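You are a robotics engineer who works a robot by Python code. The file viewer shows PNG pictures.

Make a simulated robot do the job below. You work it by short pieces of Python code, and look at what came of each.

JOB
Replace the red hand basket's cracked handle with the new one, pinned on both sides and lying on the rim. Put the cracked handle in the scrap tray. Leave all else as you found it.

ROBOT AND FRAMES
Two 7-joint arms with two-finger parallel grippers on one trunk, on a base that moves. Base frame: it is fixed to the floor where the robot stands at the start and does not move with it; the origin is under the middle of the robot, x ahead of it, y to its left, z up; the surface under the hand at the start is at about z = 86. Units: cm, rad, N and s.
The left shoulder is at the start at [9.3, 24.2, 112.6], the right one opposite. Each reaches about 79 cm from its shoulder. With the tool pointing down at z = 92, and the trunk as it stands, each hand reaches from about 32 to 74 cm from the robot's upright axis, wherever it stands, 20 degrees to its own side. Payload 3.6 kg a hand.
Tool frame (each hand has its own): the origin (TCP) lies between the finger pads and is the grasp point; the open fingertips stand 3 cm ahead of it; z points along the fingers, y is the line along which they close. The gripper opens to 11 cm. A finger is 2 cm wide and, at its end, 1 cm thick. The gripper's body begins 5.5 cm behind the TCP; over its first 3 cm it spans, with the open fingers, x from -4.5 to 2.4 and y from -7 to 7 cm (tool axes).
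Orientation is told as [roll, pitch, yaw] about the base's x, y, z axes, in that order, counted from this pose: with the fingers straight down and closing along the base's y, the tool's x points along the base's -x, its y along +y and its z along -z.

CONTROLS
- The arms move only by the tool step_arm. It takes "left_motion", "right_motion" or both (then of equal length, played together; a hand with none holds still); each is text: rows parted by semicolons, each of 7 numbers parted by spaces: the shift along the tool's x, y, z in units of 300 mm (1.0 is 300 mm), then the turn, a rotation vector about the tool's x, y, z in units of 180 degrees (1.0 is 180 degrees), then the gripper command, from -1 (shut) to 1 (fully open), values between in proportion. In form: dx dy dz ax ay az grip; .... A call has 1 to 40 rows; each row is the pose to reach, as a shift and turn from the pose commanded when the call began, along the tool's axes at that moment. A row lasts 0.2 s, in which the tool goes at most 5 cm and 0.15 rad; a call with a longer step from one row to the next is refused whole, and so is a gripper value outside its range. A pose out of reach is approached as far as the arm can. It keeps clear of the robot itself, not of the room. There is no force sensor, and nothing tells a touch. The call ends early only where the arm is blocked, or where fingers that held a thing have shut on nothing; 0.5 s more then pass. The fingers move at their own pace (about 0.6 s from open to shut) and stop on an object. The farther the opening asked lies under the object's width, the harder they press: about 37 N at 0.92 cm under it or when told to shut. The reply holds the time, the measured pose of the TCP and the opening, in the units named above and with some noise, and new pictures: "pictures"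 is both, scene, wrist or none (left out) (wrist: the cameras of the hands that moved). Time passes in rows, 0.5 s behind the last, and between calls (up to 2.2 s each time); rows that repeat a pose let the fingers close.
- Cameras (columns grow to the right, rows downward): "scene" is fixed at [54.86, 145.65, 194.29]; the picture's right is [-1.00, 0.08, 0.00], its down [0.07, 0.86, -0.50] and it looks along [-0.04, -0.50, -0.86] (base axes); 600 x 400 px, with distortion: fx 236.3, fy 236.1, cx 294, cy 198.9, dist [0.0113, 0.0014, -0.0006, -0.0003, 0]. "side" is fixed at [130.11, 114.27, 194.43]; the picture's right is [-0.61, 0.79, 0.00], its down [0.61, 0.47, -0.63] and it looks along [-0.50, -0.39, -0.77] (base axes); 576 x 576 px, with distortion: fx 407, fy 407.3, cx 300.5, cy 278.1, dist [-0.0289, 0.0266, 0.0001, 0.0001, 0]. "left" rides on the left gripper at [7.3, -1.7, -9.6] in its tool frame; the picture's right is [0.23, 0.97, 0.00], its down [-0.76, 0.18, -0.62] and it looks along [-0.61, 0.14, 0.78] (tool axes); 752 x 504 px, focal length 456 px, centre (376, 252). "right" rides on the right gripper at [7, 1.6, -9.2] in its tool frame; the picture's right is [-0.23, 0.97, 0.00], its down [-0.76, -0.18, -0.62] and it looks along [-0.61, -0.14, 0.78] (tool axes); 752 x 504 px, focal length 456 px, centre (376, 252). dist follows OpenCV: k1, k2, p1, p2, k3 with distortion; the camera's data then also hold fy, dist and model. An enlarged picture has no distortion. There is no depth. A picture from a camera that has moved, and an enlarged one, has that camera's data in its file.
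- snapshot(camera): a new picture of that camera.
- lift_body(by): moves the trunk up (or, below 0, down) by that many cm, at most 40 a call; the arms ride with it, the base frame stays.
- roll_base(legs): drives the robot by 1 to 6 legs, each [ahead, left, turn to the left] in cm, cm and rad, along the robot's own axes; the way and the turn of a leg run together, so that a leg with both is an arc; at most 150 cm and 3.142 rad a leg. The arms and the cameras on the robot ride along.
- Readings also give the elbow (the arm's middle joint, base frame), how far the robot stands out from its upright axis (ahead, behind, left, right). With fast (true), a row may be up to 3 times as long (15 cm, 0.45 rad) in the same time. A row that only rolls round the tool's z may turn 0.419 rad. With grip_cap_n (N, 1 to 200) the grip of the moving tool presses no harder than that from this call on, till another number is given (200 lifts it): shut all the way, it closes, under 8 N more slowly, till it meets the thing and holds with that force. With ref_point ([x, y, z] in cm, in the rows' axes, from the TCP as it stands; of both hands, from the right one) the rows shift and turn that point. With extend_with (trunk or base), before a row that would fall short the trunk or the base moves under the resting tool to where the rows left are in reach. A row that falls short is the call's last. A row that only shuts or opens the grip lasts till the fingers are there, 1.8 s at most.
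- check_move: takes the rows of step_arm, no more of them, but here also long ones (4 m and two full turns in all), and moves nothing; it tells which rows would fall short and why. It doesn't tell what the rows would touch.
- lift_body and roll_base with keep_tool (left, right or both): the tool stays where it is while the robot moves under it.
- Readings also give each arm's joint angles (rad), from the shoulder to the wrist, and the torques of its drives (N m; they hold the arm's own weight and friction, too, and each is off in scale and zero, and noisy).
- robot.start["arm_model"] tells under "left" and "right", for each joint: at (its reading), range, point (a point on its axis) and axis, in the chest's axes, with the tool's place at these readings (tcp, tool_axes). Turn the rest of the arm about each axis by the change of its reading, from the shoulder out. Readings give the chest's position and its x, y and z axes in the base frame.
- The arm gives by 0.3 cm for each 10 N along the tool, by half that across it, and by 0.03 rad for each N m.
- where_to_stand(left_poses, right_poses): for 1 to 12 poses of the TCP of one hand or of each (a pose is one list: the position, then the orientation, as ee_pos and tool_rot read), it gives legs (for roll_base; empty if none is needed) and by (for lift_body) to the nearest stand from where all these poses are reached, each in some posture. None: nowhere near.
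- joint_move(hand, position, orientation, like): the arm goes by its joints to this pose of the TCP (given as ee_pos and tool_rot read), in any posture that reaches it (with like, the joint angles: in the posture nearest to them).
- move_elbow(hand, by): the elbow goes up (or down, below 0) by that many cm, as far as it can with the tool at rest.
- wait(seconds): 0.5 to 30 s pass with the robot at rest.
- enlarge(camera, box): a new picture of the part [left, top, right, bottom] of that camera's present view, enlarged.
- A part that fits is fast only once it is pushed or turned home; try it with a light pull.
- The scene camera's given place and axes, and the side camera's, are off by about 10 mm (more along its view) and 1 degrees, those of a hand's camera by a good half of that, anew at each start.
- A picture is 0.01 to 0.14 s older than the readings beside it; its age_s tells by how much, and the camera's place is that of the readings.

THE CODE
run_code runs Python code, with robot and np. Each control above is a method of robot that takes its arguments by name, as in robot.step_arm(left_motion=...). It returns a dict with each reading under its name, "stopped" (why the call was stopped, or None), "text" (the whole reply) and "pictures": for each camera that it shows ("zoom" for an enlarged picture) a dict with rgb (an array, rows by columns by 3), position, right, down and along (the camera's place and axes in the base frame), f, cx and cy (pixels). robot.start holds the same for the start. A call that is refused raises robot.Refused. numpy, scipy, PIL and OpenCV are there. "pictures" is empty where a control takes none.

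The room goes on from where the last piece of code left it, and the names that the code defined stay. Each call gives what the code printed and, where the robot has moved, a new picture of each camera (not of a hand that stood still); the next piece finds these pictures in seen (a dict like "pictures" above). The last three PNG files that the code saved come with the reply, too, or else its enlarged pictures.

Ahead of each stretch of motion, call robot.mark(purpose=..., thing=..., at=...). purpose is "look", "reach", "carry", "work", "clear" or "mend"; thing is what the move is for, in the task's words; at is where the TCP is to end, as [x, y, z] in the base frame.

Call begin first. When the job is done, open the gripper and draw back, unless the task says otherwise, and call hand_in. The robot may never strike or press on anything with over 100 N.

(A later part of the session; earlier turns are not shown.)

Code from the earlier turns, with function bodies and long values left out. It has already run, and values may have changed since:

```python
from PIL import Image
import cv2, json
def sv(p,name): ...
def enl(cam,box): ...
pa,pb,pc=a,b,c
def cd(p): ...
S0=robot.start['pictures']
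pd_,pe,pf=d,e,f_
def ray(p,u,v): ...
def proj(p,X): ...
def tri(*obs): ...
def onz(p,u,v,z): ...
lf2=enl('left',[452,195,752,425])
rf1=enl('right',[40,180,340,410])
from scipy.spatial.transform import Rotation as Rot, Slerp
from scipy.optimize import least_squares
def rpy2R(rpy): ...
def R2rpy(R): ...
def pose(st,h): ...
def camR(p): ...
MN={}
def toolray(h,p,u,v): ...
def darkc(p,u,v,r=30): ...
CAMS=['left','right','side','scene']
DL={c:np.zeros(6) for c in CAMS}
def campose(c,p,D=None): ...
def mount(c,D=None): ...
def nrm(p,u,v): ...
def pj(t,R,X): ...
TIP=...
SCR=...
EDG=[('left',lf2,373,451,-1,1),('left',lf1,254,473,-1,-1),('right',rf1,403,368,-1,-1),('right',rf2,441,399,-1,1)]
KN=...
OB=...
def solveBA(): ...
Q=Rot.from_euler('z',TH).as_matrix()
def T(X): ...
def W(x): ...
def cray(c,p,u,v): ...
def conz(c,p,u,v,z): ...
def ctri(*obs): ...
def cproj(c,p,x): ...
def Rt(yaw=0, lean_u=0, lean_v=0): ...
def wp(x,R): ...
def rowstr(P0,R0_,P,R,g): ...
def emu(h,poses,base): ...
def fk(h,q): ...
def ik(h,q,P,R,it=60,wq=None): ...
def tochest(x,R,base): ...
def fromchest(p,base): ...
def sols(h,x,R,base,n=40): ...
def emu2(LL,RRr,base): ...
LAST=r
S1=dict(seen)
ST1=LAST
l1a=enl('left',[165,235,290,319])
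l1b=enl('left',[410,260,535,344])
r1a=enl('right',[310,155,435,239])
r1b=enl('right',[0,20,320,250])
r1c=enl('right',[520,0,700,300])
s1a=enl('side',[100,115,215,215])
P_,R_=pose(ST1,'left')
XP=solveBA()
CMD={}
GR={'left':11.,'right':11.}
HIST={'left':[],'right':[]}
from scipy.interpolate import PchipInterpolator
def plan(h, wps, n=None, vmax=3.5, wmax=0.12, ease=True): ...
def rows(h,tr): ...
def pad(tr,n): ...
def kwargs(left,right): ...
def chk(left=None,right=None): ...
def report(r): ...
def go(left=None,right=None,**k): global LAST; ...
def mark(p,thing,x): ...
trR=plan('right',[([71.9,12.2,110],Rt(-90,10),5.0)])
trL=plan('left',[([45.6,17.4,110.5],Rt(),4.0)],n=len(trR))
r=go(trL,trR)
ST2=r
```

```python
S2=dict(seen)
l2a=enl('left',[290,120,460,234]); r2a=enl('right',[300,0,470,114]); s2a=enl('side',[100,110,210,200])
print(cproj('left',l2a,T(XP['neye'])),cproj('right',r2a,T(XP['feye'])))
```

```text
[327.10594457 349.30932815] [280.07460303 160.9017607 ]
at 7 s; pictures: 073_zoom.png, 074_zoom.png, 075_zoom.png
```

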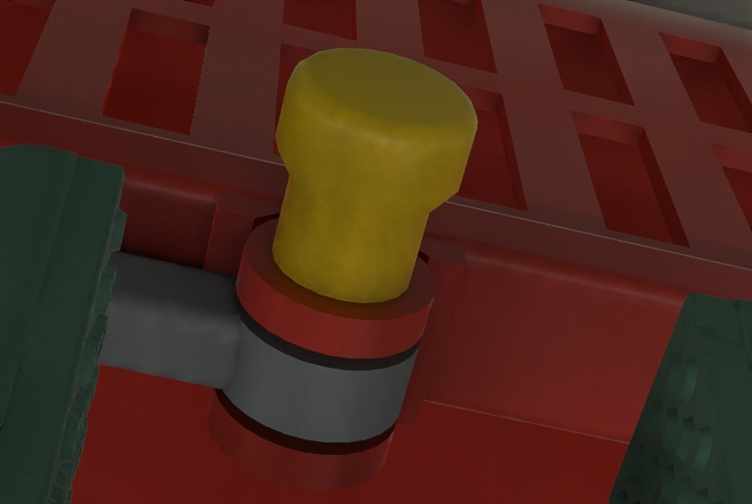

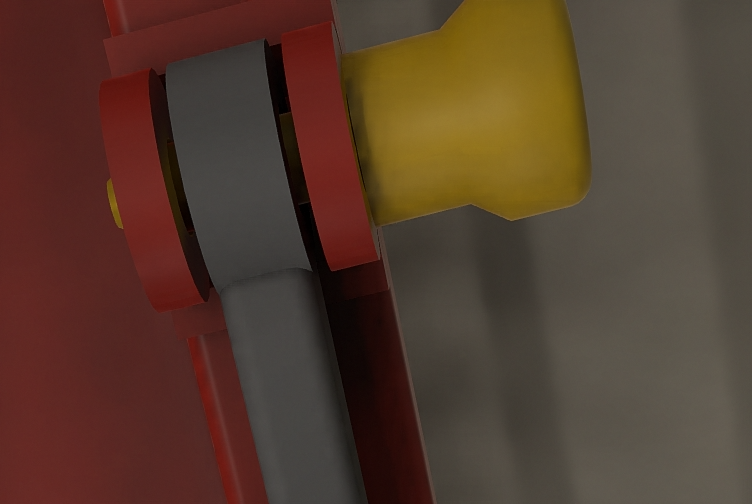

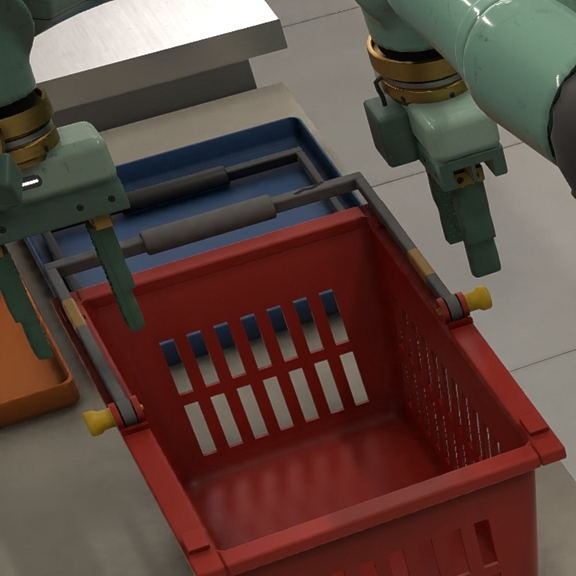

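```python
CIR=[]
def addc(c,p,name,off,rad,pts): CIR.append((c,p,name,off,rad,np.array(pts,float)))
addc('left',l2a,'neye',-0.95,1.0,[(246,240),(245,262),(272,294),(310,312),(350,319),(390,318),(420,308),(433,285)])
addc('left',l2a,'neye',-0.55,1.0,[(240,303),(265,331),(300,350),(345,359),(390,356),(415,346)])
addc('left',l2a,'neye',0.95,1.0,[(215,441),(245,470),(290,487),(335,489),(375,477)])
addc('left',l1a,'feye',-0.95,1.0,[(263,138),(280,104),(320,84),(362,79),(405,87),(443,110),(456,142),(440,176),(400,196),(355,200),(310,191),(275,168)])
addc('left',l1a,'feye',0.95,1.0,[(275,308),(310,331),(353,339),(400,331),(435,308)])
addc('right',r2a,'feye',-0.95,1.0,[(100,100),(105,150),(117,205),(135,262),(152,300)])
addc('right',r2a,'feye',0.55,1.0,[(283,45),(290,105),(304,175),(322,248)])
addc('right',r2a,'feye',-0.55,1.0,[(150,69),(153,130),(167,195),(187,262),(205,302)])
addc('right',r2a,'feye',0.95,1.0,[(330,21),(377,260)])
addc('right',pc,'neye',-0.95,1.0,[(506,210),(520,238),(560,259),(605,268),(640,268),(655,258)])
addc('right',pc,'neye',0.95,1.0,[(430,343),(460,375),(510,392),(555,396)])
PH=np.linspace(0,2*np.pi,181)
def circ(cen,ax,rad):
    e1=np.cross(ax,[0,0,1.]); e1/=np.linalg.norm(e1); e2=np.cross(ax,e1)
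    return cen+rad*(np.cos(PH)[:,None]*e1+np.sin(PH)[:,None]*e2)
def pjs(t,R,X):
    q=(X-t)@R; return q[:,:2]/q[:,2:]
def dcurve(C,pts):
    a=C[:-1];e=C[1:]-a; d=pts[:,None]-a[None]; s=np.clip((d*e).sum(-1)/(e*e).sum(-1),0,1); v=d-s[...,None]*e; n=np.linalg.norm(v,axis=-1); k=n.argmin(1); i=np.arange(len(pts))
    return n[i,k]*np.sign(v[i,k,0]*e[k,1]-v[i,k,1]*e[k,0])
TIP2=[('left',l2a,124,168,1,-1.99),('left',l2a,692,293,1,1.99),('right',S2['right'],301,178,1,-2.6),('right',S2['right'],318,222,-1,-2.6),('right',S2['right'],457,145,1,2.6),('left',S2['left'],429,234,-1,1.99)]
OB['rnl'].append(('left',S2['left'],733,249)); OB['padn'].append(('left',S2['left'],669,257))
P_,R_=pose(ST2,'left'); KN.append(('side',s2a,488,274,P_+R_@[0,2.9,3]))
for n in ('neye','feye'): OB[n]=[o for o in OB[n] if o[0] in('side','scene')]
OB.pop('nhead');OB.pop('fhead')
VW={}
def vkey(c,p): return (c,)+tuple(p['position'])
def campose(c,p,D=None,V=None):
    d=(D or DL)[c]; R=camR(p); t=p['position']; v=(VW if V is None else V).get(vkey(c,p))
    if v is not None: t=t+v[:3]; R=Rot.from_rotvec(v[3:]).as_matrix()@R
    return t+R@d[:3], R@Rot.from_rotvec(d[3:]).as_matrix()
def solveBA():
    names=list(OB); X0=[XP[n] if n in XP else W(ctri(*OB[n])[0]) for n in names]
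    vk=sorted({vkey(o[0],o[1]) for o in [o for n in names for o in OB[n]]+CIR if o[0] in('left','right')}); nv=len(vk)
    x0=np.concatenate([np.concatenate([DL[c] for c in CAMS]),[0.95,2.3,-6.2,2.5,4.55],np.zeros(6*nv),np.ravel(X0)])
    def res(x):
        D={c:x[6*i:6*i+6] for i,c in enumerate(CAMS)}; w,xs,zs,y1,y2=x[24:29]; V=dict(zip(vk,x[29:29+6*nv].reshape(-1,6))); X=dict(zip(names,x[29+6*nv:].reshape(-1,3))); r=[]
        cache={}
        def cp(c,p):
            k=vkey(c,p)
            if k not in cache: cache[k]=campose(c,p,D,V)
            return cache[k]
        M={h:mount(h,D) for h in SCR}
        for c in CAMS:
            s=0.6 if c in('left','right') else 1
            r+=list(D[c]/(s*np.array([.7,.7,1.5,.012,.012,.012])))
        for k in vk: r+=list(V[k]/[.07,.07,.07,.0015,.0015,.0015])
        for h,p,u,v,sx,sy in TIP: r+=list((pj(*M[h],np.array([sx*w,sy*5.5,3]))-nrm(p,u,v))*p['f']/2)
        for h,p,u,v,sx,y in TIP2: r+=list((pj(*M[h],np.array([sx*w,y,3]))-nrm(p,u,v))*456/1.3)
        for h,p,u,v,sx,sy in EDG:
            a=pj(*M[h],np.array([sx*w,sy*5.5,3]));b=pj(*M[h],np.array([sx*w,sy*5.5,-3]));q=nrm(p,u,v)-a;e=(b-a)/np.linalg.norm(b-a)
            r.append((q[0]*e[1]-q[1]*e[0])*p['f']/5)
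        for h in SCR:
            for (u,v),y in zip(SCR[h],(-y2,-y1,y1,y2)): r+=list((pj(*M[h],np.array([xs,y,zs]))-nrm(S0[h],u,v))*456/.6)
        for c,p,u,v,P in KN: r+=list((pj(*cp(c,p),P)-nrm(p,u,v))*p['f']/3)
        for n in names:
            for c,p,u,v in OB[n]:
                t,R=cp(c,p); dd=np.linalg.norm(X[n]-t)
                r+=list((pj(t,R,X[n])-nrm(p,u,v))/np.hypot(1.5/p['f'],(0.04 if n in('padn','padf','neye','feye') else 0.15)/dd))
        ax=X['feye']-X['neye']; ax/=np.linalg.norm(ax)
        for c,p,n,off,rad,pts in CIR:
            C=pjs(*cp(c,p),circ(X[n]+off*ax,ax,rad))*p['f']+[p['cx'],p['cy']]; r+=list(dcurve(C,pts)/3)
        for a_,b_ in [('neye','feye'),('hnc','hfc'),('rnl','rfl'),('padn','padf'),('o1','o2'),('o1','o3'),('tc','tr')]: r.append((X[a_][2]-X[b_][2])/.03)
        r.append((X['tc'][2]-86)/.5)
        return np.array(r)
    s=least_squares(res,x0,loss='soft_l1',max_nfev=25,x_scale='jac'); x=s.x
    for i,c in enumerate(CAMS): DL[c]=x[6*i:6*i+6]; print(c,DL[c].round(4))
    VW.update(dict(zip(vk,x[29:29+6*nv].reshape(-1,6))))
    for k in vk: print(k[0],VW[k].round(3))
    print(x[24:29].round(2),'cost',s.cost,len(s.fun),np.abs(s.fun).max())
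    return dict(zip(names,x[29+6*nv:].reshape(-1,3)))
XP=solveBA()
for n in XP: print(n,T(XP[n]).round(2))
FORK=[(-.95,1),(-.55,1),(.55,1),(.95,1)]; EYE=[(-.4,1),(.4,1)]; KNOB=[(1.0,.7),(1.75,.7),(2.05,.9),(2.65,.9),(2.8,.75)]
def overlay(c,p,items,name,lines=()):
    im=np.clip(np.asarray(p['rgb']).astype(float)*1.6,0,255).astype(np.uint8).copy(); t,R=campose(c,p)
    for cen,ax,prof,col in items:
        ax=W(ax)/np.linalg.norm(ax)
        for off,rad in prof:
            C=pjs(t,R,circ(W(cen)+off*ax,ax,rad))*p['f']+[p['cx'],p['cy']]
            cv2.polylines(im,[(C*16).astype(np.int32)],False,col,1,cv2.LINE_AA,4)
    for a,b in lines:
        C=pjs(t,R,np.array([W(a),W(b)]))*p['f']+[p['cx'],p['cy']]; cv2.polylines(im,[(C*16).astype(np.int32)],False,(255,255,255),1,cv2.LINE_AA,4)
    Image.fromarray(im).save(name)
NE,FE=T(XP['neye']),T(XP['feye']); AX=(FE-NE)/np.linalg.norm(FE-NE)
def rimlines(E): return [(E+[du,-6,dz],E+[du,6,dz]) for du in(-.85,.85) for dz in(-1.1,)]
overlay('left',l2a,[(NE,AX,FORK,(0,255,0)),(NE,-AX,KNOB,(0,200,255))],'o1.png',rimlines(NE))
overlay('right',r2a,[(FE,AX,FORK,(0,255,0)),(FE,AX,KNOB,(0,200,255))],'o2.png',rimlines(FE))
overlay('left',l1a,[(FE,AX,FORK,(0,255,0)),(FE,AX,KNOB,(0,200,255))],'o3.png',rimlines(FE))
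```

```text
left [ 0.1126 -0.2551 -0.1306  0.0007 -0.0061 -0.0108]
right [-1.1850e-01  4.4650e-01 -1.5963e+00  1.2500e-02 -8.1000e-03  6.0000e-04]
side [-0.5534 -0.2916  0.138  -0.0027  0.0062  0.0043]
scene [ 0.1277 -0.5843 -1.3221  0.0034  0.0161 -0.0024]
left [-0.017  0.004 -0.007  0.     0.     0.   ]
left [-0.097  0.007  0.033  0.     0.     0.   ]
left [-0.136  0.059  0.019  0.     0.001  0.   ]
right [-0.021  0.012  0.046 -0.    -0.     0.   ]
right [-0.002  0.012 -0.013  0.     0.     0.   ]
right [ 0.228 -0.103  0.012 -0.    -0.    -0.   ]
[ 0.95  2.26 -6.24  2.5   4.55] cost 86.3770601887444 284 4.468855741824927
neye [ 48.02  17.32 103.59]
feye [ 71.89  17.31 103.58]
hnc [ 47.95  -2.72 103.8 ]
hfc [ 71.8   -2.63 103.8 ]
rnl [ 47.03  35.42 102.61]
rfl [ 72.71  35.46 102.62]
padn [ 47.98  32.3  103.12]
padf [ 71.85  32.35 103.12]
tc [42.05 55.86 85.45]
o1 [ 73.34 -42.36  87.57]
o2 [100.17 -13.37  87.57]
o3 [ 72.9  -12.79  87.57]
b1 [ 70.88 -43.89  87.38]
tr [ 42.05 -54.69  85.45]
gn [ 55.02  -2.54 103.63]
nfc [ 69.17 -38.68  87.18]
ng1 [ 62.11 -38.92  86.72]
ng2 [ 52.28 -38.8   86.7 ]
at 7 s; pictures: o1.png, o2.png, o3.png
```

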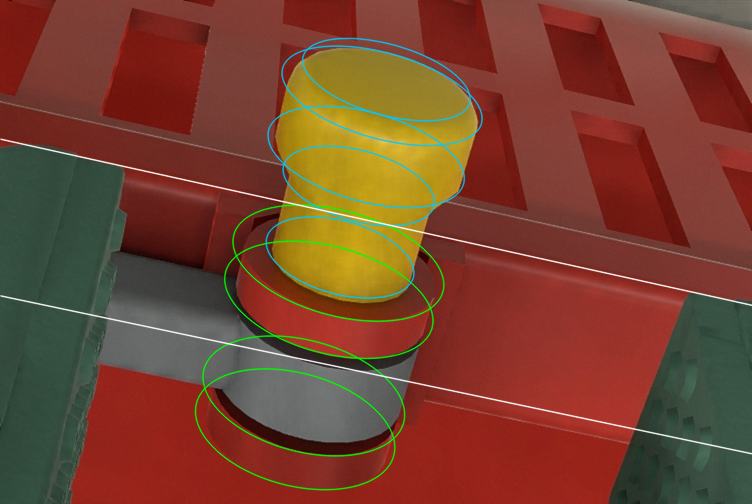

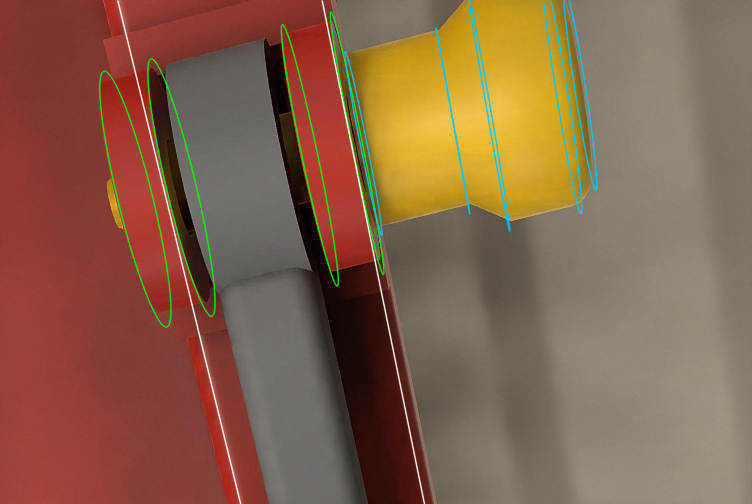

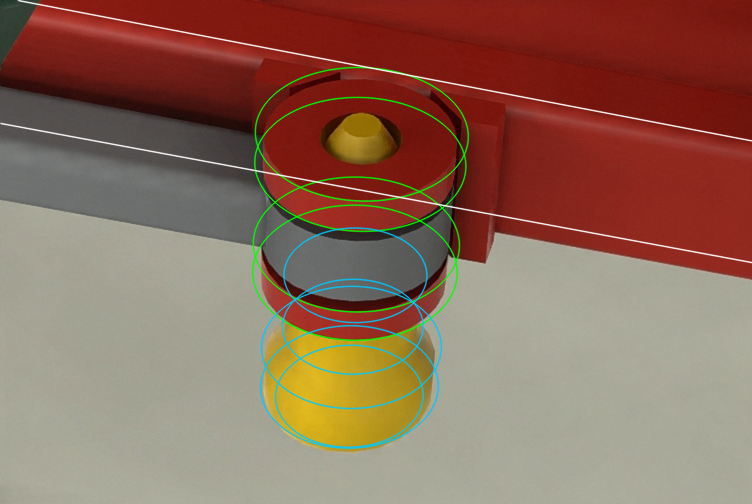

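```python
CIR=[(c,p,n,off,0.9,pts) for c,p,n,off,rad,pts in CIR]
XP=solveBA()
for n in XP: print(n,T(XP[n]).round(2))
FORK=[(-.95,.9),(-.55,.9),(.55,.9),(.95,.9)]; EYE=[(-.4,.9),(.4,.9)]; KNOB=[(.97,.65),(1.75,.65),(2.05,.85),(2.6,.85),(2.77,.72)]
NE,FE=T(XP['neye']),T(XP['feye']); AX=(FE-NE)/np.linalg.norm(FE-NE)
def rimlines(E): return [(E+[du,-6,dz],E+[du,6,dz]) for du in(-.95,.95) for dz in(-1.1,)]
overlay('left',l2a,[(NE,AX,FORK,(0,255,0)),(NE,-AX,KNOB,(0,200,255))],'o1.png',rimlines(NE))
overlay('right',r2a,[(FE,AX,FORK,(0,255,0)),(FE,AX,KNOB,(0,200,255))],'o2.png',rimlines(FE))
overlay('left',l1a,[(FE,AX,FORK,(0,255,0)),(FE,AX,KNOB,(0,200,255))],'o3.png',rimlines(FE))
for h in ('left','right'):
    t,R=campose(h,S2[h]); tm,Rm=mount(h); Rr=R@Rm.T; print(h,T(t-Rr@tm).round(2),CMD[h][0],Rot.from_matrix(Q.T@Rr@CMD[h][1].T).as_rotvec().round(4))
for z in (102.5,102.0): print(conz('right',r2a,188,340,z),conz('right',r2a,228,502,z),conz('right',r2a,391,290,z),conz('right',r2a,436,502,z))
```

```text
left [ 0.1106 -0.2564 -0.1244  0.0006 -0.006  -0.0107]
right [-1.1770e-01  4.4690e-01 -1.5917e+00  1.2700e-02 -8.0000e-03  5.0000e-04]
side [-0.5973 -0.2705  0.4818 -0.0017  0.0057  0.0053]
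scene [ 0.0486 -0.5129 -1.114   0.0048  0.0167 -0.0023]
left [-0.013 -0.016  0.    -0.     0.    -0.   ]
left [-0.082  0.014  0.03   0.     0.     0.   ]
left [-0.066  0.049 -0.049  0.     0.001  0.   ]
right [-0.026  0.023  0.062 -0.    -0.     0.   ]
right [-0.001  0.014 -0.006  0.     0.     0.   ]
right [ 0.17  -0.041  0.019 -0.    -0.     0.   ]
[ 0.95  2.25 -6.23  2.5   4.55] cost 44.855445222090516 284 4.494354604050131
neye [ 48.01  17.33 103.75]
feye [ 71.81  17.37 103.75]
hnc [ 47.9   -2.7  103.91]
hfc [ 71.72  -2.64 103.91]
rnl [ 47.01  35.37 102.67]
rfl [ 72.65  35.4  102.68]
padn [ 47.95  32.26 103.19]
padf [ 71.79  32.31 103.19]
tc [42.05 55.77 85.56]
o1 [ 73.24 -42.34  87.76]
o2 [100.03 -13.36  87.76]
o3 [ 72.81 -12.77  87.76]
b1 [ 70.76 -43.69  87.64]
tr [ 41.98 -54.79  85.56]
gn [ 54.98  -2.56 103.71]
nfc [ 69.07 -38.53  87.41]
ng1 [ 62.03 -38.75  86.98]
ng2 [ 52.25 -38.61  86.96]
left [ 45.55  17.37 110.52] [ 45.6  17.4 110.5] [0.0031 0.0064 0.0029]
right [ 71.94  12.28 110.12] [ 71.9  12.2 110. ] [ 0.0033 -0.003   0.0031]
[ 70.86  16.09 102.5 ] [ 70.86  14.62 102.5 ] [ 72.76  16.1  102.5 ] [ 72.78  14.19 102.5 ]
[ 70.79  16.05 102.  ] [ 70.79  14.53 102.  ] [ 72.74  16.06 102.  ] [ 72.76  14.1  102.  ]
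at 7 s; pictures: o1.png, o2.png, o3.png
```

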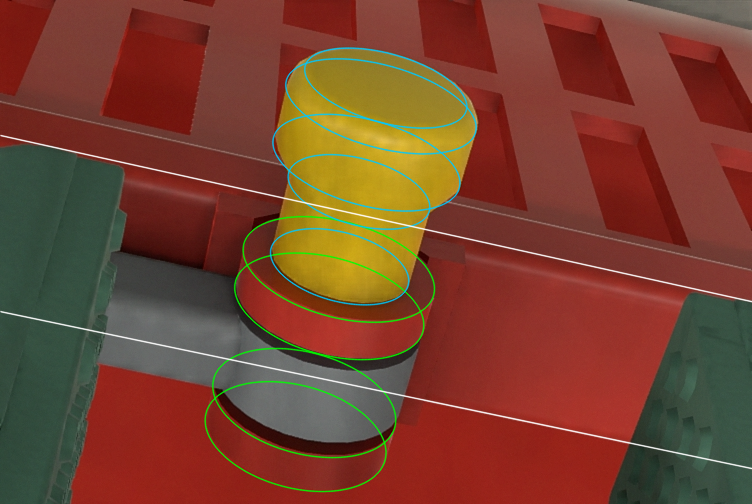

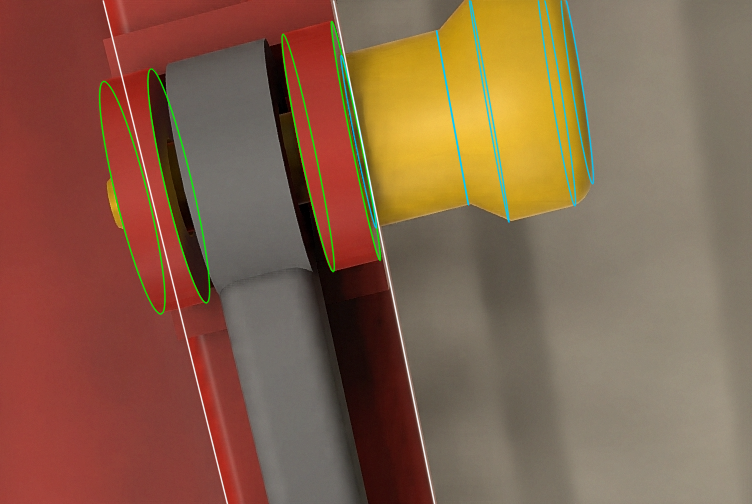

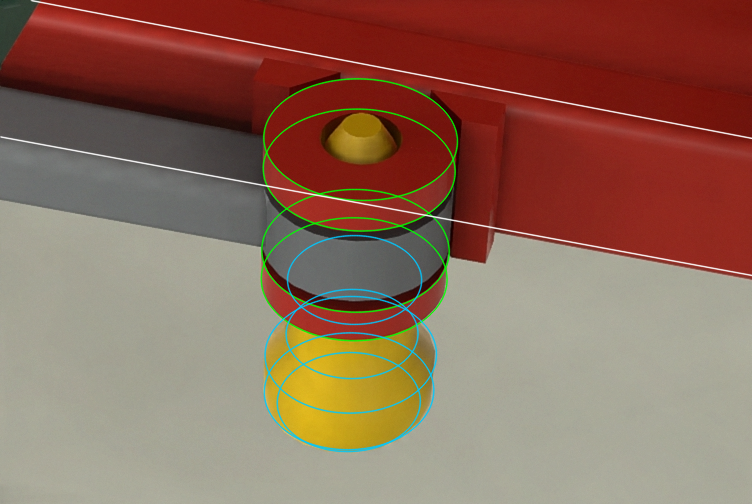

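```python
HF=np.array([71.77,13.05,104.75]); RHF=Rt(-90,10)
RL=Rot.from_rotvec([-0.002,-0.005,-0.001]).as_matrix()@Rt()
trR=plan('right',[(HF,RHF,3.6)],n=6); trL=plan('left',[([45.72,17.4,106.15],RL,3.4)],n=6)
trR+= [(HF,RHF,0.0)]
mark('reach','near pin and basket rim',[45.72,17.4,106.15])
r=go(trL,trR); ST3=r
l3a=enl('left',[290,140,470,260]); r3a=enl('right',[250,0,560,260]); s3a=enl('side',[100,120,210,200])
overlay('left',l3a,[(NE,AX,FORK,(0,255,0)),(NE,-AX,KNOB,(0,200,255))],'o1.png',rimlines(NE))
overlay('right',r3a,[(FE,AX,FORK,(0,255,0)),(FE,AX,KNOB,(0,200,255))],'o2.png',rimlines(FE))
overlay('side',s3a,[(NE,AX,FORK[::3],(0,255,0)),(FE,AX,FORK[::3],(0,255,0))],'o3.png')
```

```text
t 9.5 stopped None chest [21.05, -3.49, 113.07]
left [ 45.69  17.54 106.17] err [-0.03  0.14  0.02] [-0.001  0.001 -0.004] gap 3.34 elbow [ 44.  46. 127.] 
   q [2.386, 0.693, -1.681, 2.358, 2.637, -1.742, 2.131] tau [9.84, -1.53, 3.43, -1.95, 0.04, 0.01, -0.07]
right [ 71.8   13.   104.72] err [ 0.03 -0.05 -0.03] [-0.001  0.002  0.004] gap 1.88 elbow [ 52. -11. 119.] 
   q [1.972, -0.176, -1.518, 0.731, -1.974, 1.934, -1.264] tau [18.93, 2.47, 6.14, -2.13, 0.36, 0.15, -0.17]
at 9 s; pictures: scene, right, left, side, o1.png, o2.png, o3.png
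```

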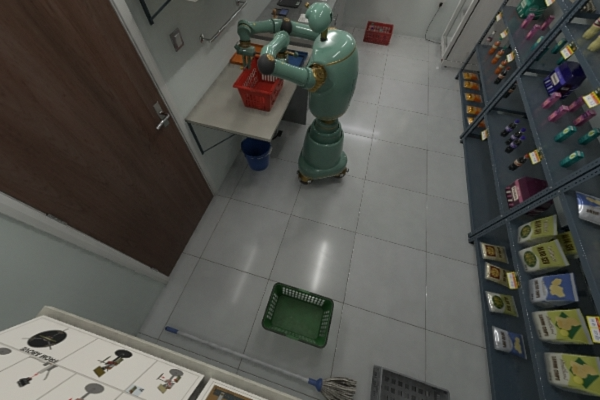

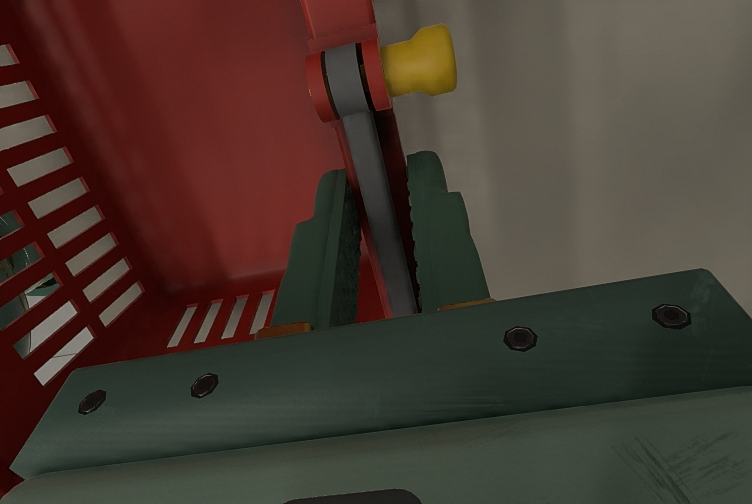

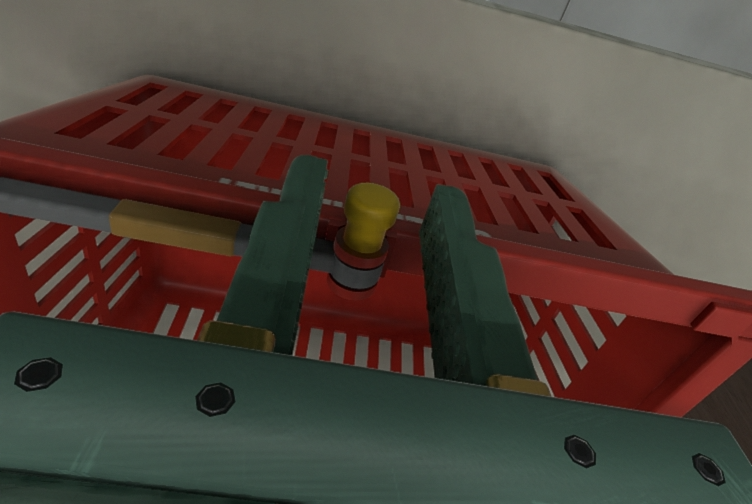

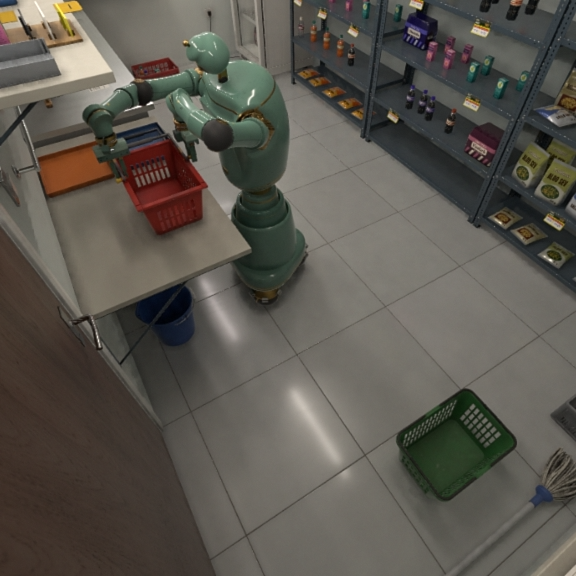

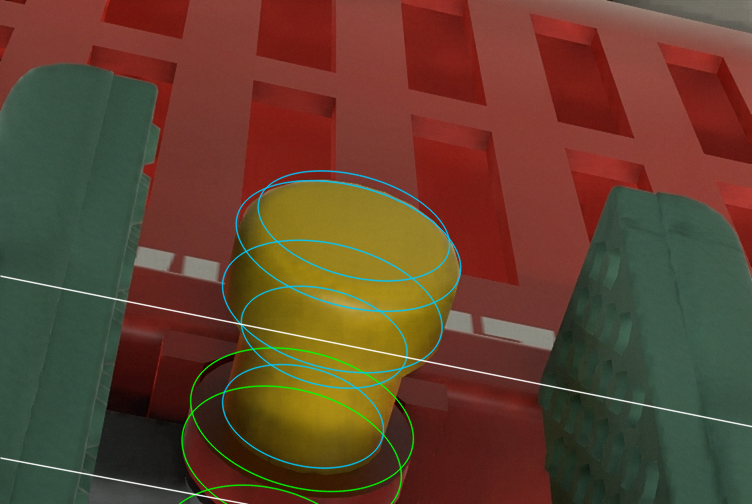

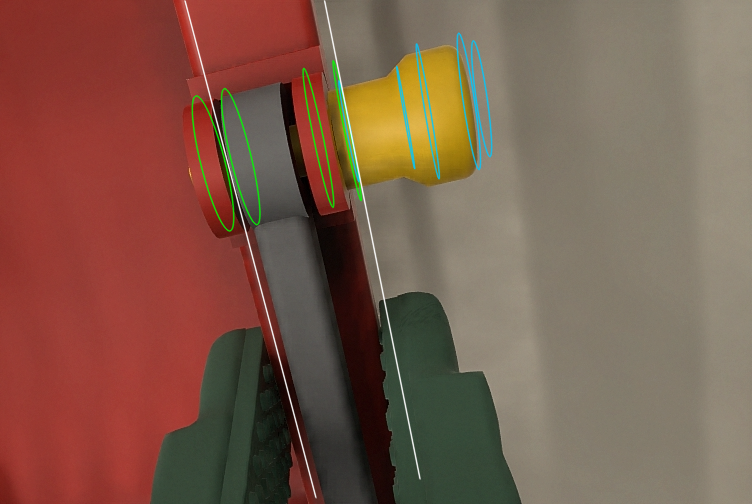

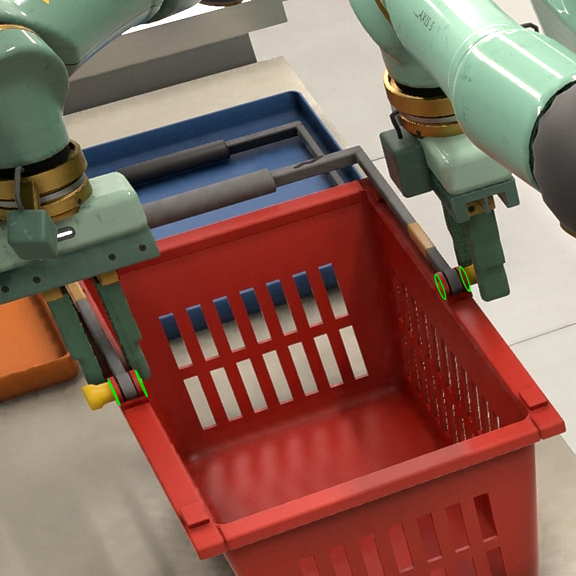

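```python
def tray_(h,p,u,v):
    t,R=mount(h); d=R@np.append(nrm(p,u,v),1); return t,d/np.linalg.norm(d)
def tproj(h,p,X): return pjs(*mount(h),np.atleast_2d(X))*p['f']+[p['cx'],p['cy']]
def ymask(p):
    g=cv2.GaussianBlur(np.asarray(p['rgb']).astype(np.float32),(0,0),1.0); R_,G_,B_=g[...,0],g[...,1],g[...,2]
    return ((G_>0.55*R_)&(G_<0.98*R_)&(B_<0.45*G_)&(R_>25)).astype(np.uint8)
def ycontour(p,seed=None):
    m=cv2.morphologyEx(ymask(p),cv2.MORPH_OPEN,np.ones((3,3))); cs,_=cv2.findContours(m,cv2.RETR_EXTERNAL,cv2.CHAIN_APPROX_NONE)
    c=max(cs,key=cv2.contourArea) if seed is None else max(cs,key=lambda c:cv2.pointPolygonTest(c,seed,True)); return c[:,0].astype(float)
PH2=np.linspace(0,2*np.pi,48,endpoint=False)
def sil_dist(projf,cen,ax,prof,pts):
    e1=np.cross(ax,[0,0,1.]); e1/=np.linalg.norm(e1); e2=np.cross(ax,e1); U=np.cos(PH2)[:,None]*e1+np.sin(PH2)[:,None]*e2
    Cs=[projf(cen+o*ax+r_*U) for o,r_ in prof]; best=np.full(len(pts),1e9)
    from scipy.spatial import ConvexHull
    for a,b in zip(Cs,Cs[1:]):
        H=ConvexHull(np.vstack([a,b])).equations; best=np.minimum(best,(pts@H[:,:2].T+H[:,2]).max(1))
    return best
def axis_of(base,yaw,pit): 
    a=np.array([base*np.cos(yaw)*np.cos(pit),np.sin(yaw)*np.cos(pit),np.sin(pit)]); return a
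def fitpin(projf,pts,c0,base,prof,free_axis=False,a0=(0,0)):
    def res(x):
        ax=axis_of(base,*(x[3:] if free_axis else a0)); return sil_dist(projf,x[:3],ax,prof,pts)
    s=least_squares(res,list(c0)+(list(a0) if free_axis else []),loss='cauchy',f_scale=2.,diff_step=None,x_scale=.1)
    return s.x,np.median(np.abs(s.fun))
def tover(h,p,items,name,pts=None):
    im=np.clip(np.asarray(p['rgb']).astype(float)*1.7,0,255).astype(np.uint8).copy()
    for cen,ax,prof,col in items:
        for off,rad in prof:
            C=tproj(h,p,circ(np.array(cen)+off*np.array(ax),np.array(ax,float),rad)); cv2.polylines(im,[(C*16).astype(np.int32)],False,col,1,cv2.LINE_AA,4)
    if pts is not None:
        for q in pts: cv2.circle(im,(int(q[0]),int(q[1])),1,(255,0,255),-1)
    Image.fromarray(im).save(name)
pts=ycontour(l3a)[::6]; x,e=fitpin(lambda X:tproj('left',l3a,X),pts,[-2.3,0,2.4],1,KNOB); print(x,e)
tover('left',l3a,[(x,[1,0,0],KNOB,(0,200,255)),(x,[1,0,0],FORK,(0,255,0))],'o1.png',pts)
pts=ycontour(l2a)[::6]; x2,e=fitpin(lambda X:tproj('left',l2a,X),pts,[-2.4,0,6.7],1,KNOB); print(x2,e)
```

```text
[-2.55865362 -0.08342041  2.76030504] 0.9419720232679509
[-2.61101223 -0.03247327  6.97981048] 0.48421378909473844
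at 9 s; pictures: o1.png
```

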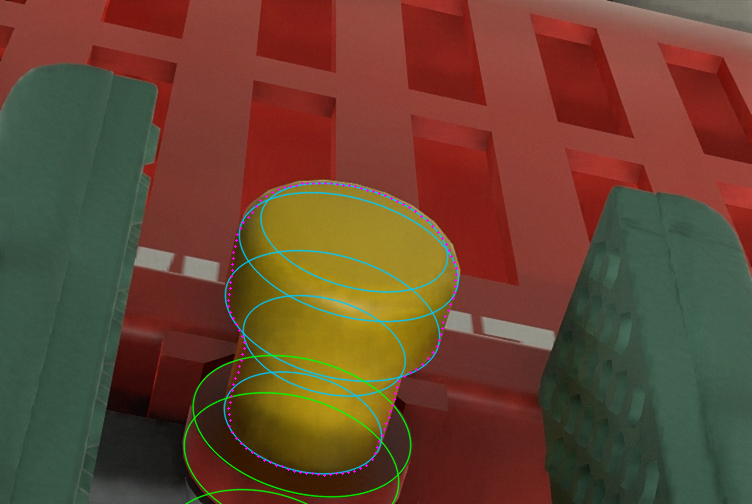

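```python
def conv(c,p,u,v,val,i=1):
    o,d=cray(c,p,u,v); o,d=T(o),T(d); return (o+d*(val-o[i])/d[i]).round(2)
print('tip by side cam',conv('side',s3a,497,299,20.0))
GN=np.array([45.78,17.34,106.0])
trL=[(GN,RL,2.8),(GN,RL,0.0)]
mark('reach','near pin',GN); r=go(trL)
l4a=enl('left',[270,160,470,300])
trL=[(GN-AX*d,RL,0.0) for d in (0.1,0.25,0.45,0.7,0.95,1.2)]
mark('work','near pin',trL[-1][0]); r=go(trL)
l4b=enl('left',[270,160,470,300]); s4=enl('side',[165,135,215,185])
```

```text
tip by side cam [ 45.74  20.   103.1 ]
t 10.1 stopped None chest [21.02, -3.49, 113.08]
left [ 45.61  17.43 106.18] err [-0.17  0.09  0.18] [-0.003  0.004 -0.002] gap 1.45 elbow [ 44.  46. 127.] 
   q [2.382, 0.693, -1.681, 2.358, 2.635, -1.74, 2.131] tau [9.16, -1.02, 2.7, -1.84, -0.31, -0.31, -0.16]
right [ 71.82  12.98 104.72] err [ 0.05 -0.07 -0.03] [-0.001  0.001  0.002] gap 1.89 elbow [ 52. -11. 119.] 
   q [1.972, -0.176, -1.518, 0.731, -1.976, 1.932, -1.262] tau [19.18, 2.24, 6.57, -1.23, 0.61, 0.31, -0.12]
t 11.6 stopped None chest [21.05, -3.5, 113.07]
left [ 44.8   17.45 106.22] err [0.22 0.11 0.22] [-0.003 -0.01  -0.   ] gap 1.45 elbow [ 44.  47. 128.] 
   q [2.396, 0.696, -1.676, 2.389, 2.632, -1.726, 2.152] tau [8.26, -1.89, 3.19, 0.1, 1.72, 0.74, -0.21]
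right [ 71.56  13.11 104.76] err [-0.21  0.06  0.01] [-0.002  0.002  0.007] gap 1.88 elbow [ 52. -11. 119.] 
   q [1.972, -0.175, -1.517, 0.745, -1.974, 1.934, -1.258] tau [19.28, 5.77, 5.7, -3.89, -1.14, -1.37, 0.0]
at 12 s; pictures: scene, left, side, 082_zoom.png, 084_zoom.png, 085_zoom.png
```

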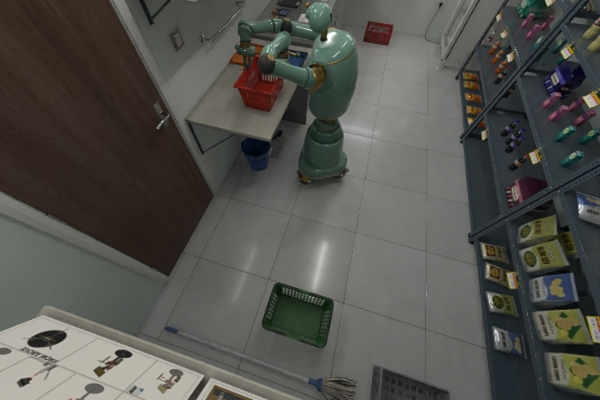

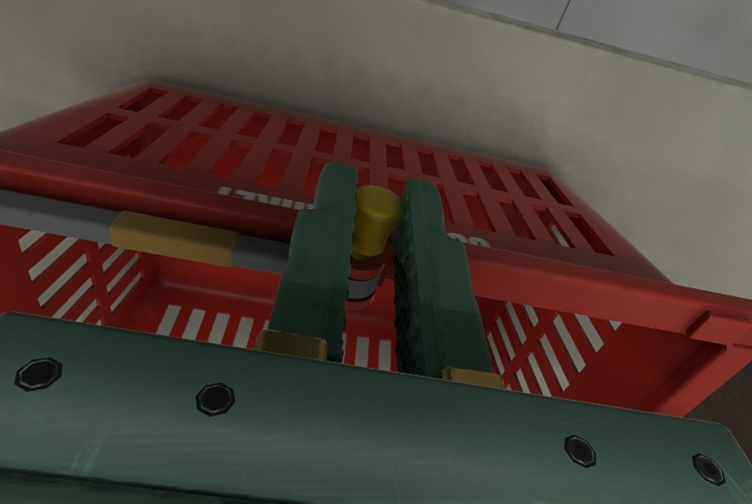

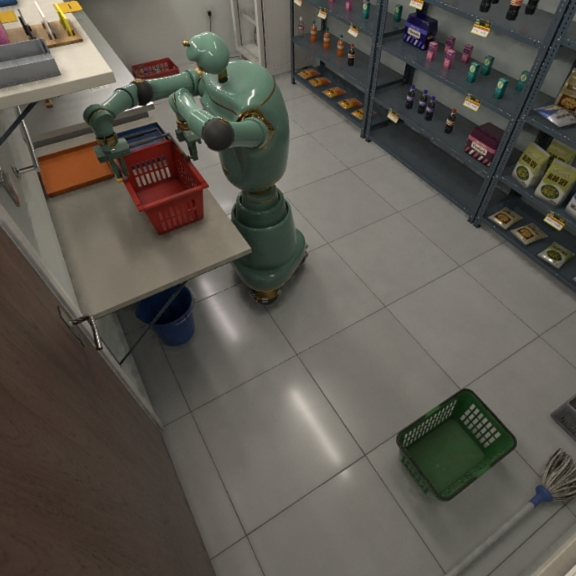

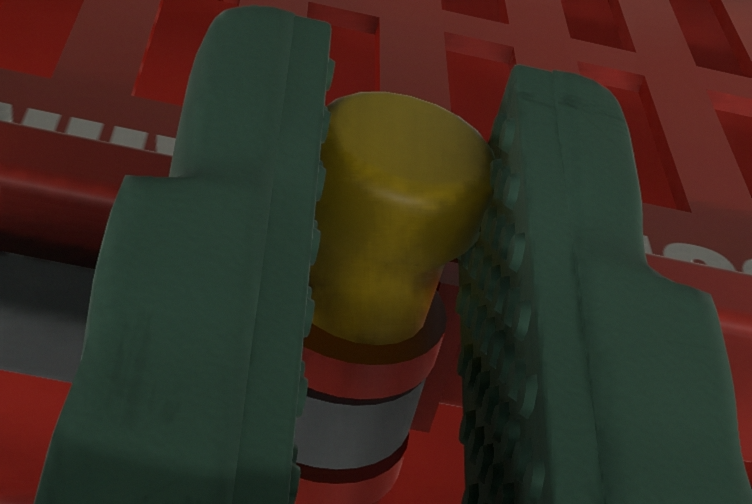

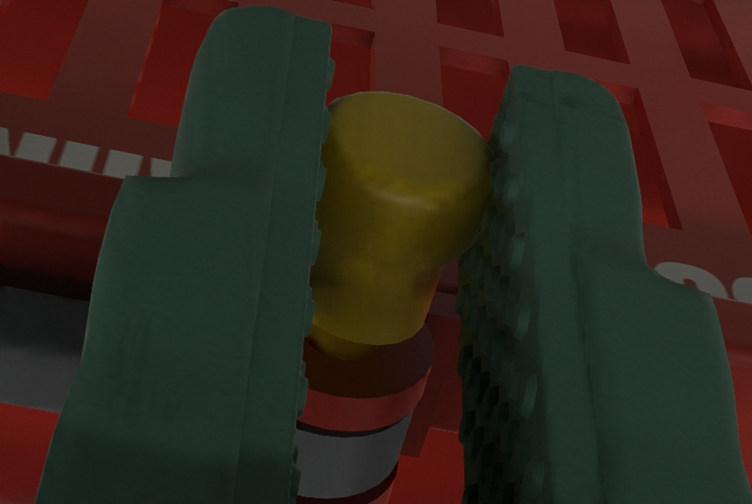

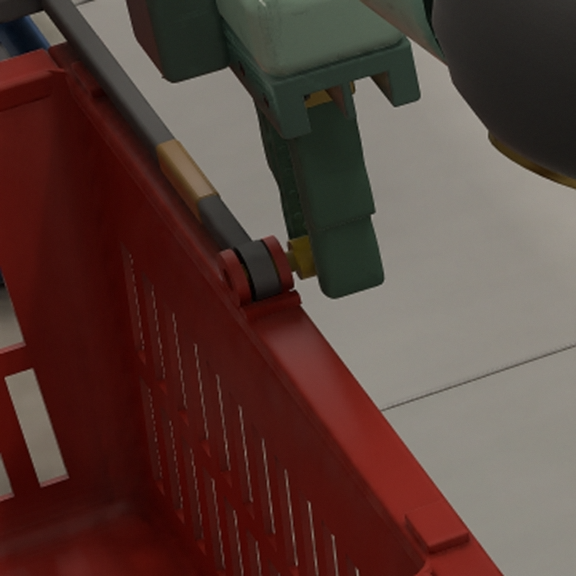

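```python
trL=[(GN-AX*d,RL,0.0) for d in (1.4,1.7,2.05,2.4,2.75,3.05,3.3)]
mark('work','near pin',trL[-1][0]); r=go(trL)
l5=enl('left',[270,170,470,350]); s5=enl('side',[165,135,215,185]); c5=enl('scene',[255,55,315,95])
```

```text
t 13.3 stopped None chest [21.04, -3.5, 113.07]
left [ 42.5   17.47 106.04] err [0.02 0.14 0.04] [-0.002  0.003 -0.002] gap 1.45 elbow [ 43.  46. 128.] 
   q [2.424, 0.691, -1.658, 2.454, 2.656, -1.686, 2.194] tau [9.47, -1.63, 3.26, -2.06, 0.12, 0.0, -0.13]
right [ 71.81  12.94 104.84] err [ 0.04 -0.11  0.09] [-0.002 -0.     0.005] gap 1.89 elbow [ 52. -11. 119.] 
   q [1.972, -0.176, -1.518, 0.731, -1.974, 1.934, -1.267] tau [18.97, 2.65, 6.74, -1.78, 0.29, -0.18, -0.02]
at 13 s; pictures: scene, left, side, 088_zoom.png, 089_zoom.png, 090_zoom.png
```

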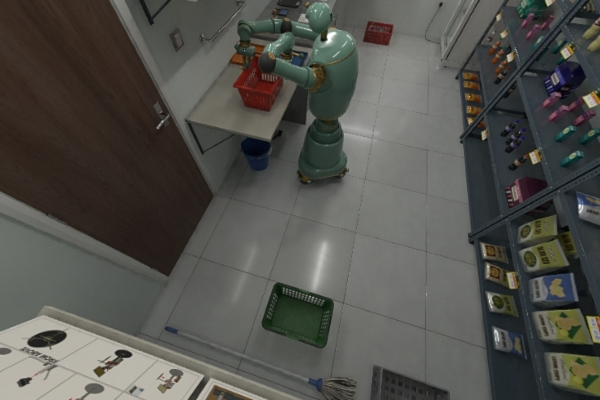

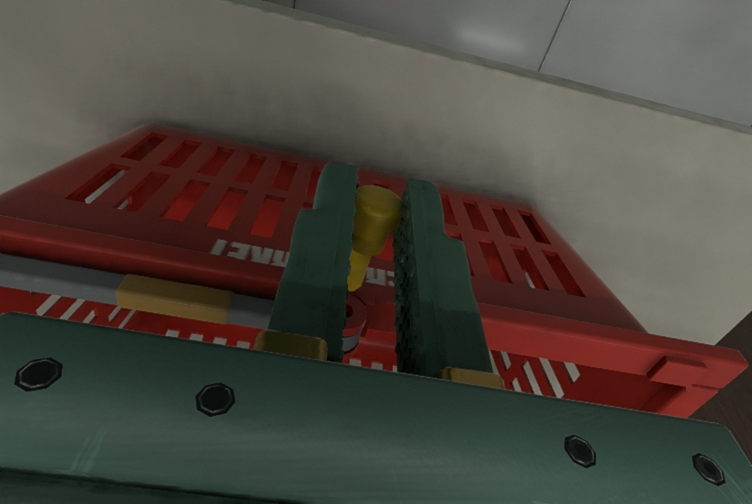

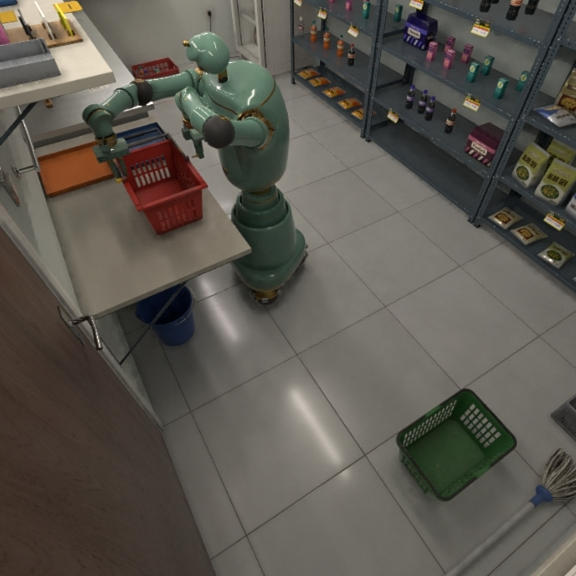

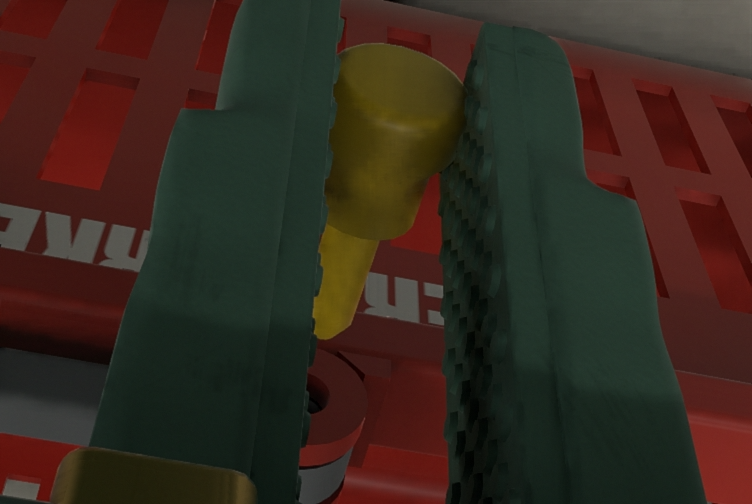

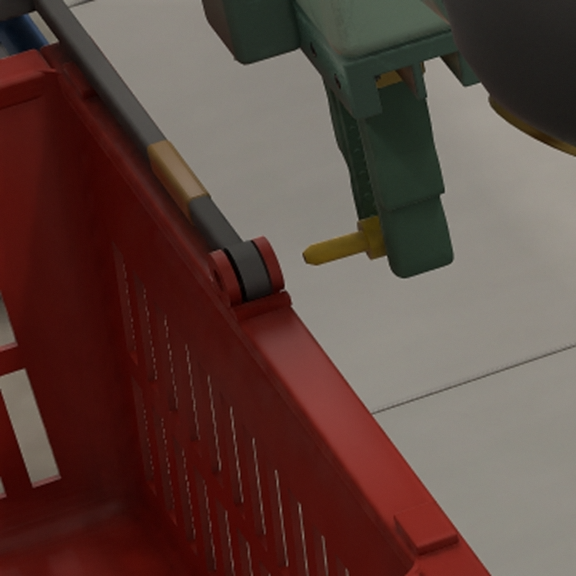

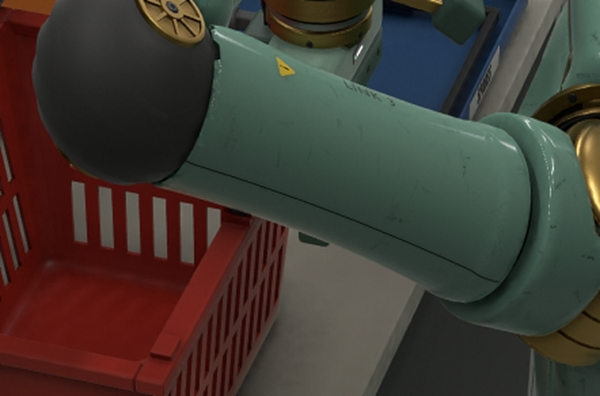

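```python
S5=dict(seen); ST5=LAST; CMD5=CMD['left']
PD=np.array([56,44.0,88.9])
trL=plan('left',[([44,21.5,108.3],RL,0),([51.5,37,108.3],RL,0),([55.6,43.6,103],RL,0),(PD+[0,0,2.0],RL,0)])
print(len(trL)); chk(trL)
mark('carry','near pin',PD); r=go(trL)
s6=enl('side',[165,215,235,275]); c6=enl('scene',[245,95,295,135])
```

```text
17
check: every row is in reach
t 17.7 stopped None chest [21.05, -3.49, 113.07]
left [55.98 43.85 91.11] err [-0.02 -0.15  0.21] [-0.001  0.001 -0.004] gap 1.45 elbow [ 31.  59. 113.] 
   q [1.92, 1.375, -1.82, 2.025, 2.091, -1.754, 1.176] tau [8.89, -2.4, 4.54, 0.05, 0.1, -0.13, -0.1]
right [ 71.82  12.95 104.84] err [ 0.05 -0.1   0.09] [0.    0.    0.006] gap 1.89 elbow [ 52. -11. 118.] 
   q [1.972, -0.175, -1.518, 0.735, -1.974, 1.932, -1.265] tau [19.0, 2.28, 6.53, -1.76, 0.37, 0.04, 0.02]
at 18 s; pictures: scene, left, side, 094_zoom.png, 095_zoom.png
```

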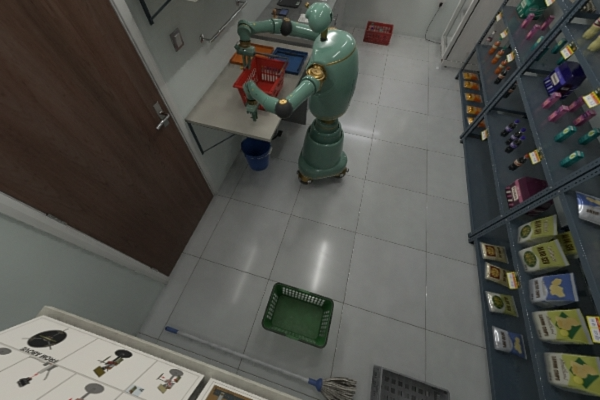

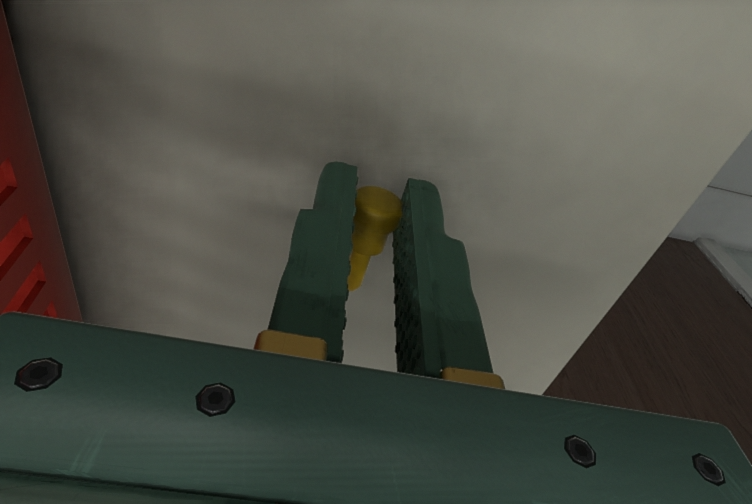

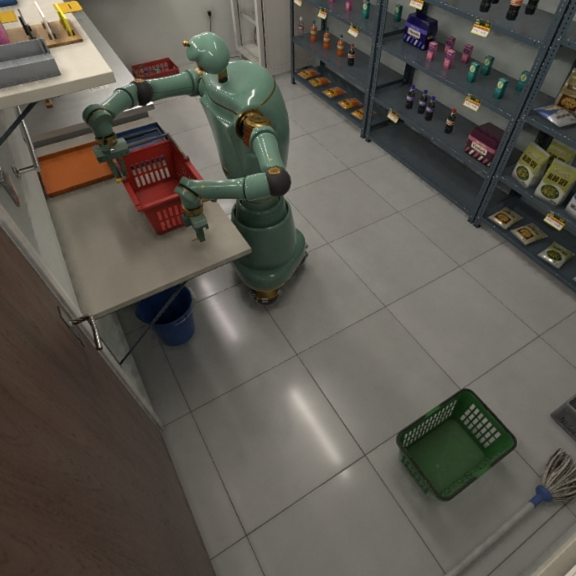

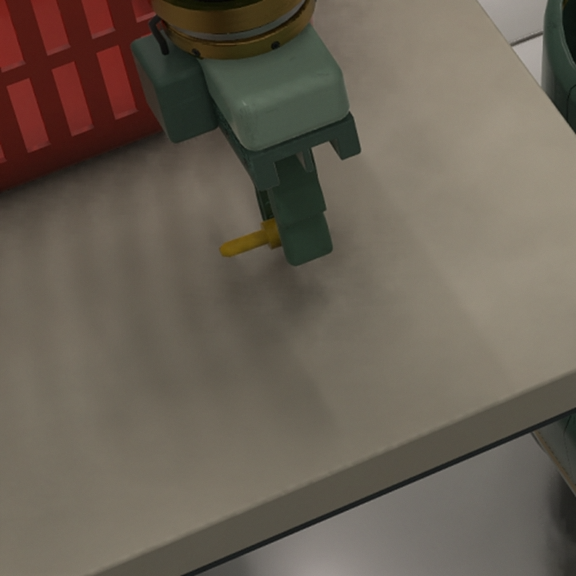

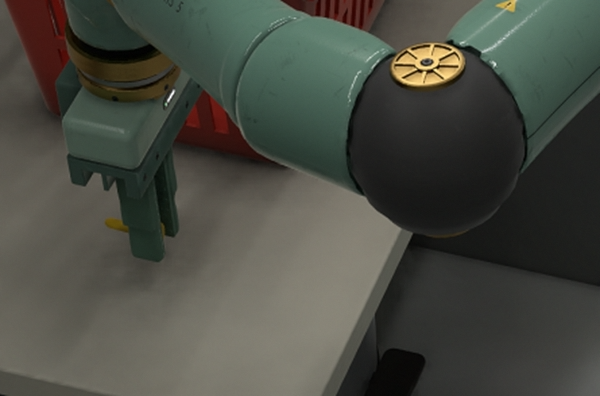

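```python
S6=dict(seen); l6=enl('left',[560,120,752,400])
g=np.asarray(S6['left']['rgb']).astype(float).mean(2)
pts=[]
for v in (260,300,340,380):
    row=cv2.GaussianBlur(g[v:v+1],(0,0),1)[0]; u=520+np.argmin(np.diff(row[520:700]))+.5; pts.append((u,v))
print(pts)
for z in (85.4,85.7,86.0):
    print(z,[conz('left',S6['left'],u,v,z)[:2] for u,v in pts],[conz('side',s6,u,v,z)[:2] for u,v in [(90,575),(330,473),(575,369)]],conz('left',lf2,240,17,z))
print('tip via side',conv('side',s6,222,251,43.95),'earlier',conv('side',s5,305,257,17.4))
t,R=campose('left',S6['left']); tm,Rm=mount('left'); Rr=R@Rm.T; print(T(t-Rr@tm))
```

```text
[(np.float64(647.5), 260), (np.float64(616.5), 300), (np.float64(584.5), 340), (np.float64(552.5), 380)]
85.4 [array([58.04, 56.12]), array([60.48, 56.14]), array([63.34, 56.13]), array([66.73, 56.11])] [array([70.77, 55.41]), array([59.91, 55.38]), array([48.23, 55.35])] [42.13 55.82 85.4 ]
85.7 [array([57.86, 55.84]), array([60.25, 55.87]), array([63.05, 55.85]), array([66.37, 55.84])] [array([70.79, 55.68]), array([59.96, 55.65]), array([48.32, 55.62])] [42.04 55.63 85.7 ]
86.0 [array([57.67, 55.57]), array([60.01, 55.59]), array([62.76, 55.58]), array([66.01, 55.56])] [array([70.82, 55.95]), array([60.02, 55.92]), array([48.41, 55.89])] [41.94 55.43 86.  ]
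tip via side [59.54 43.95 88.89] earlier [ 45.98  17.4  103.75]
[56.20184863 43.8851753  90.96548252]
at 18 s; pictures: 097_zoom.png
```

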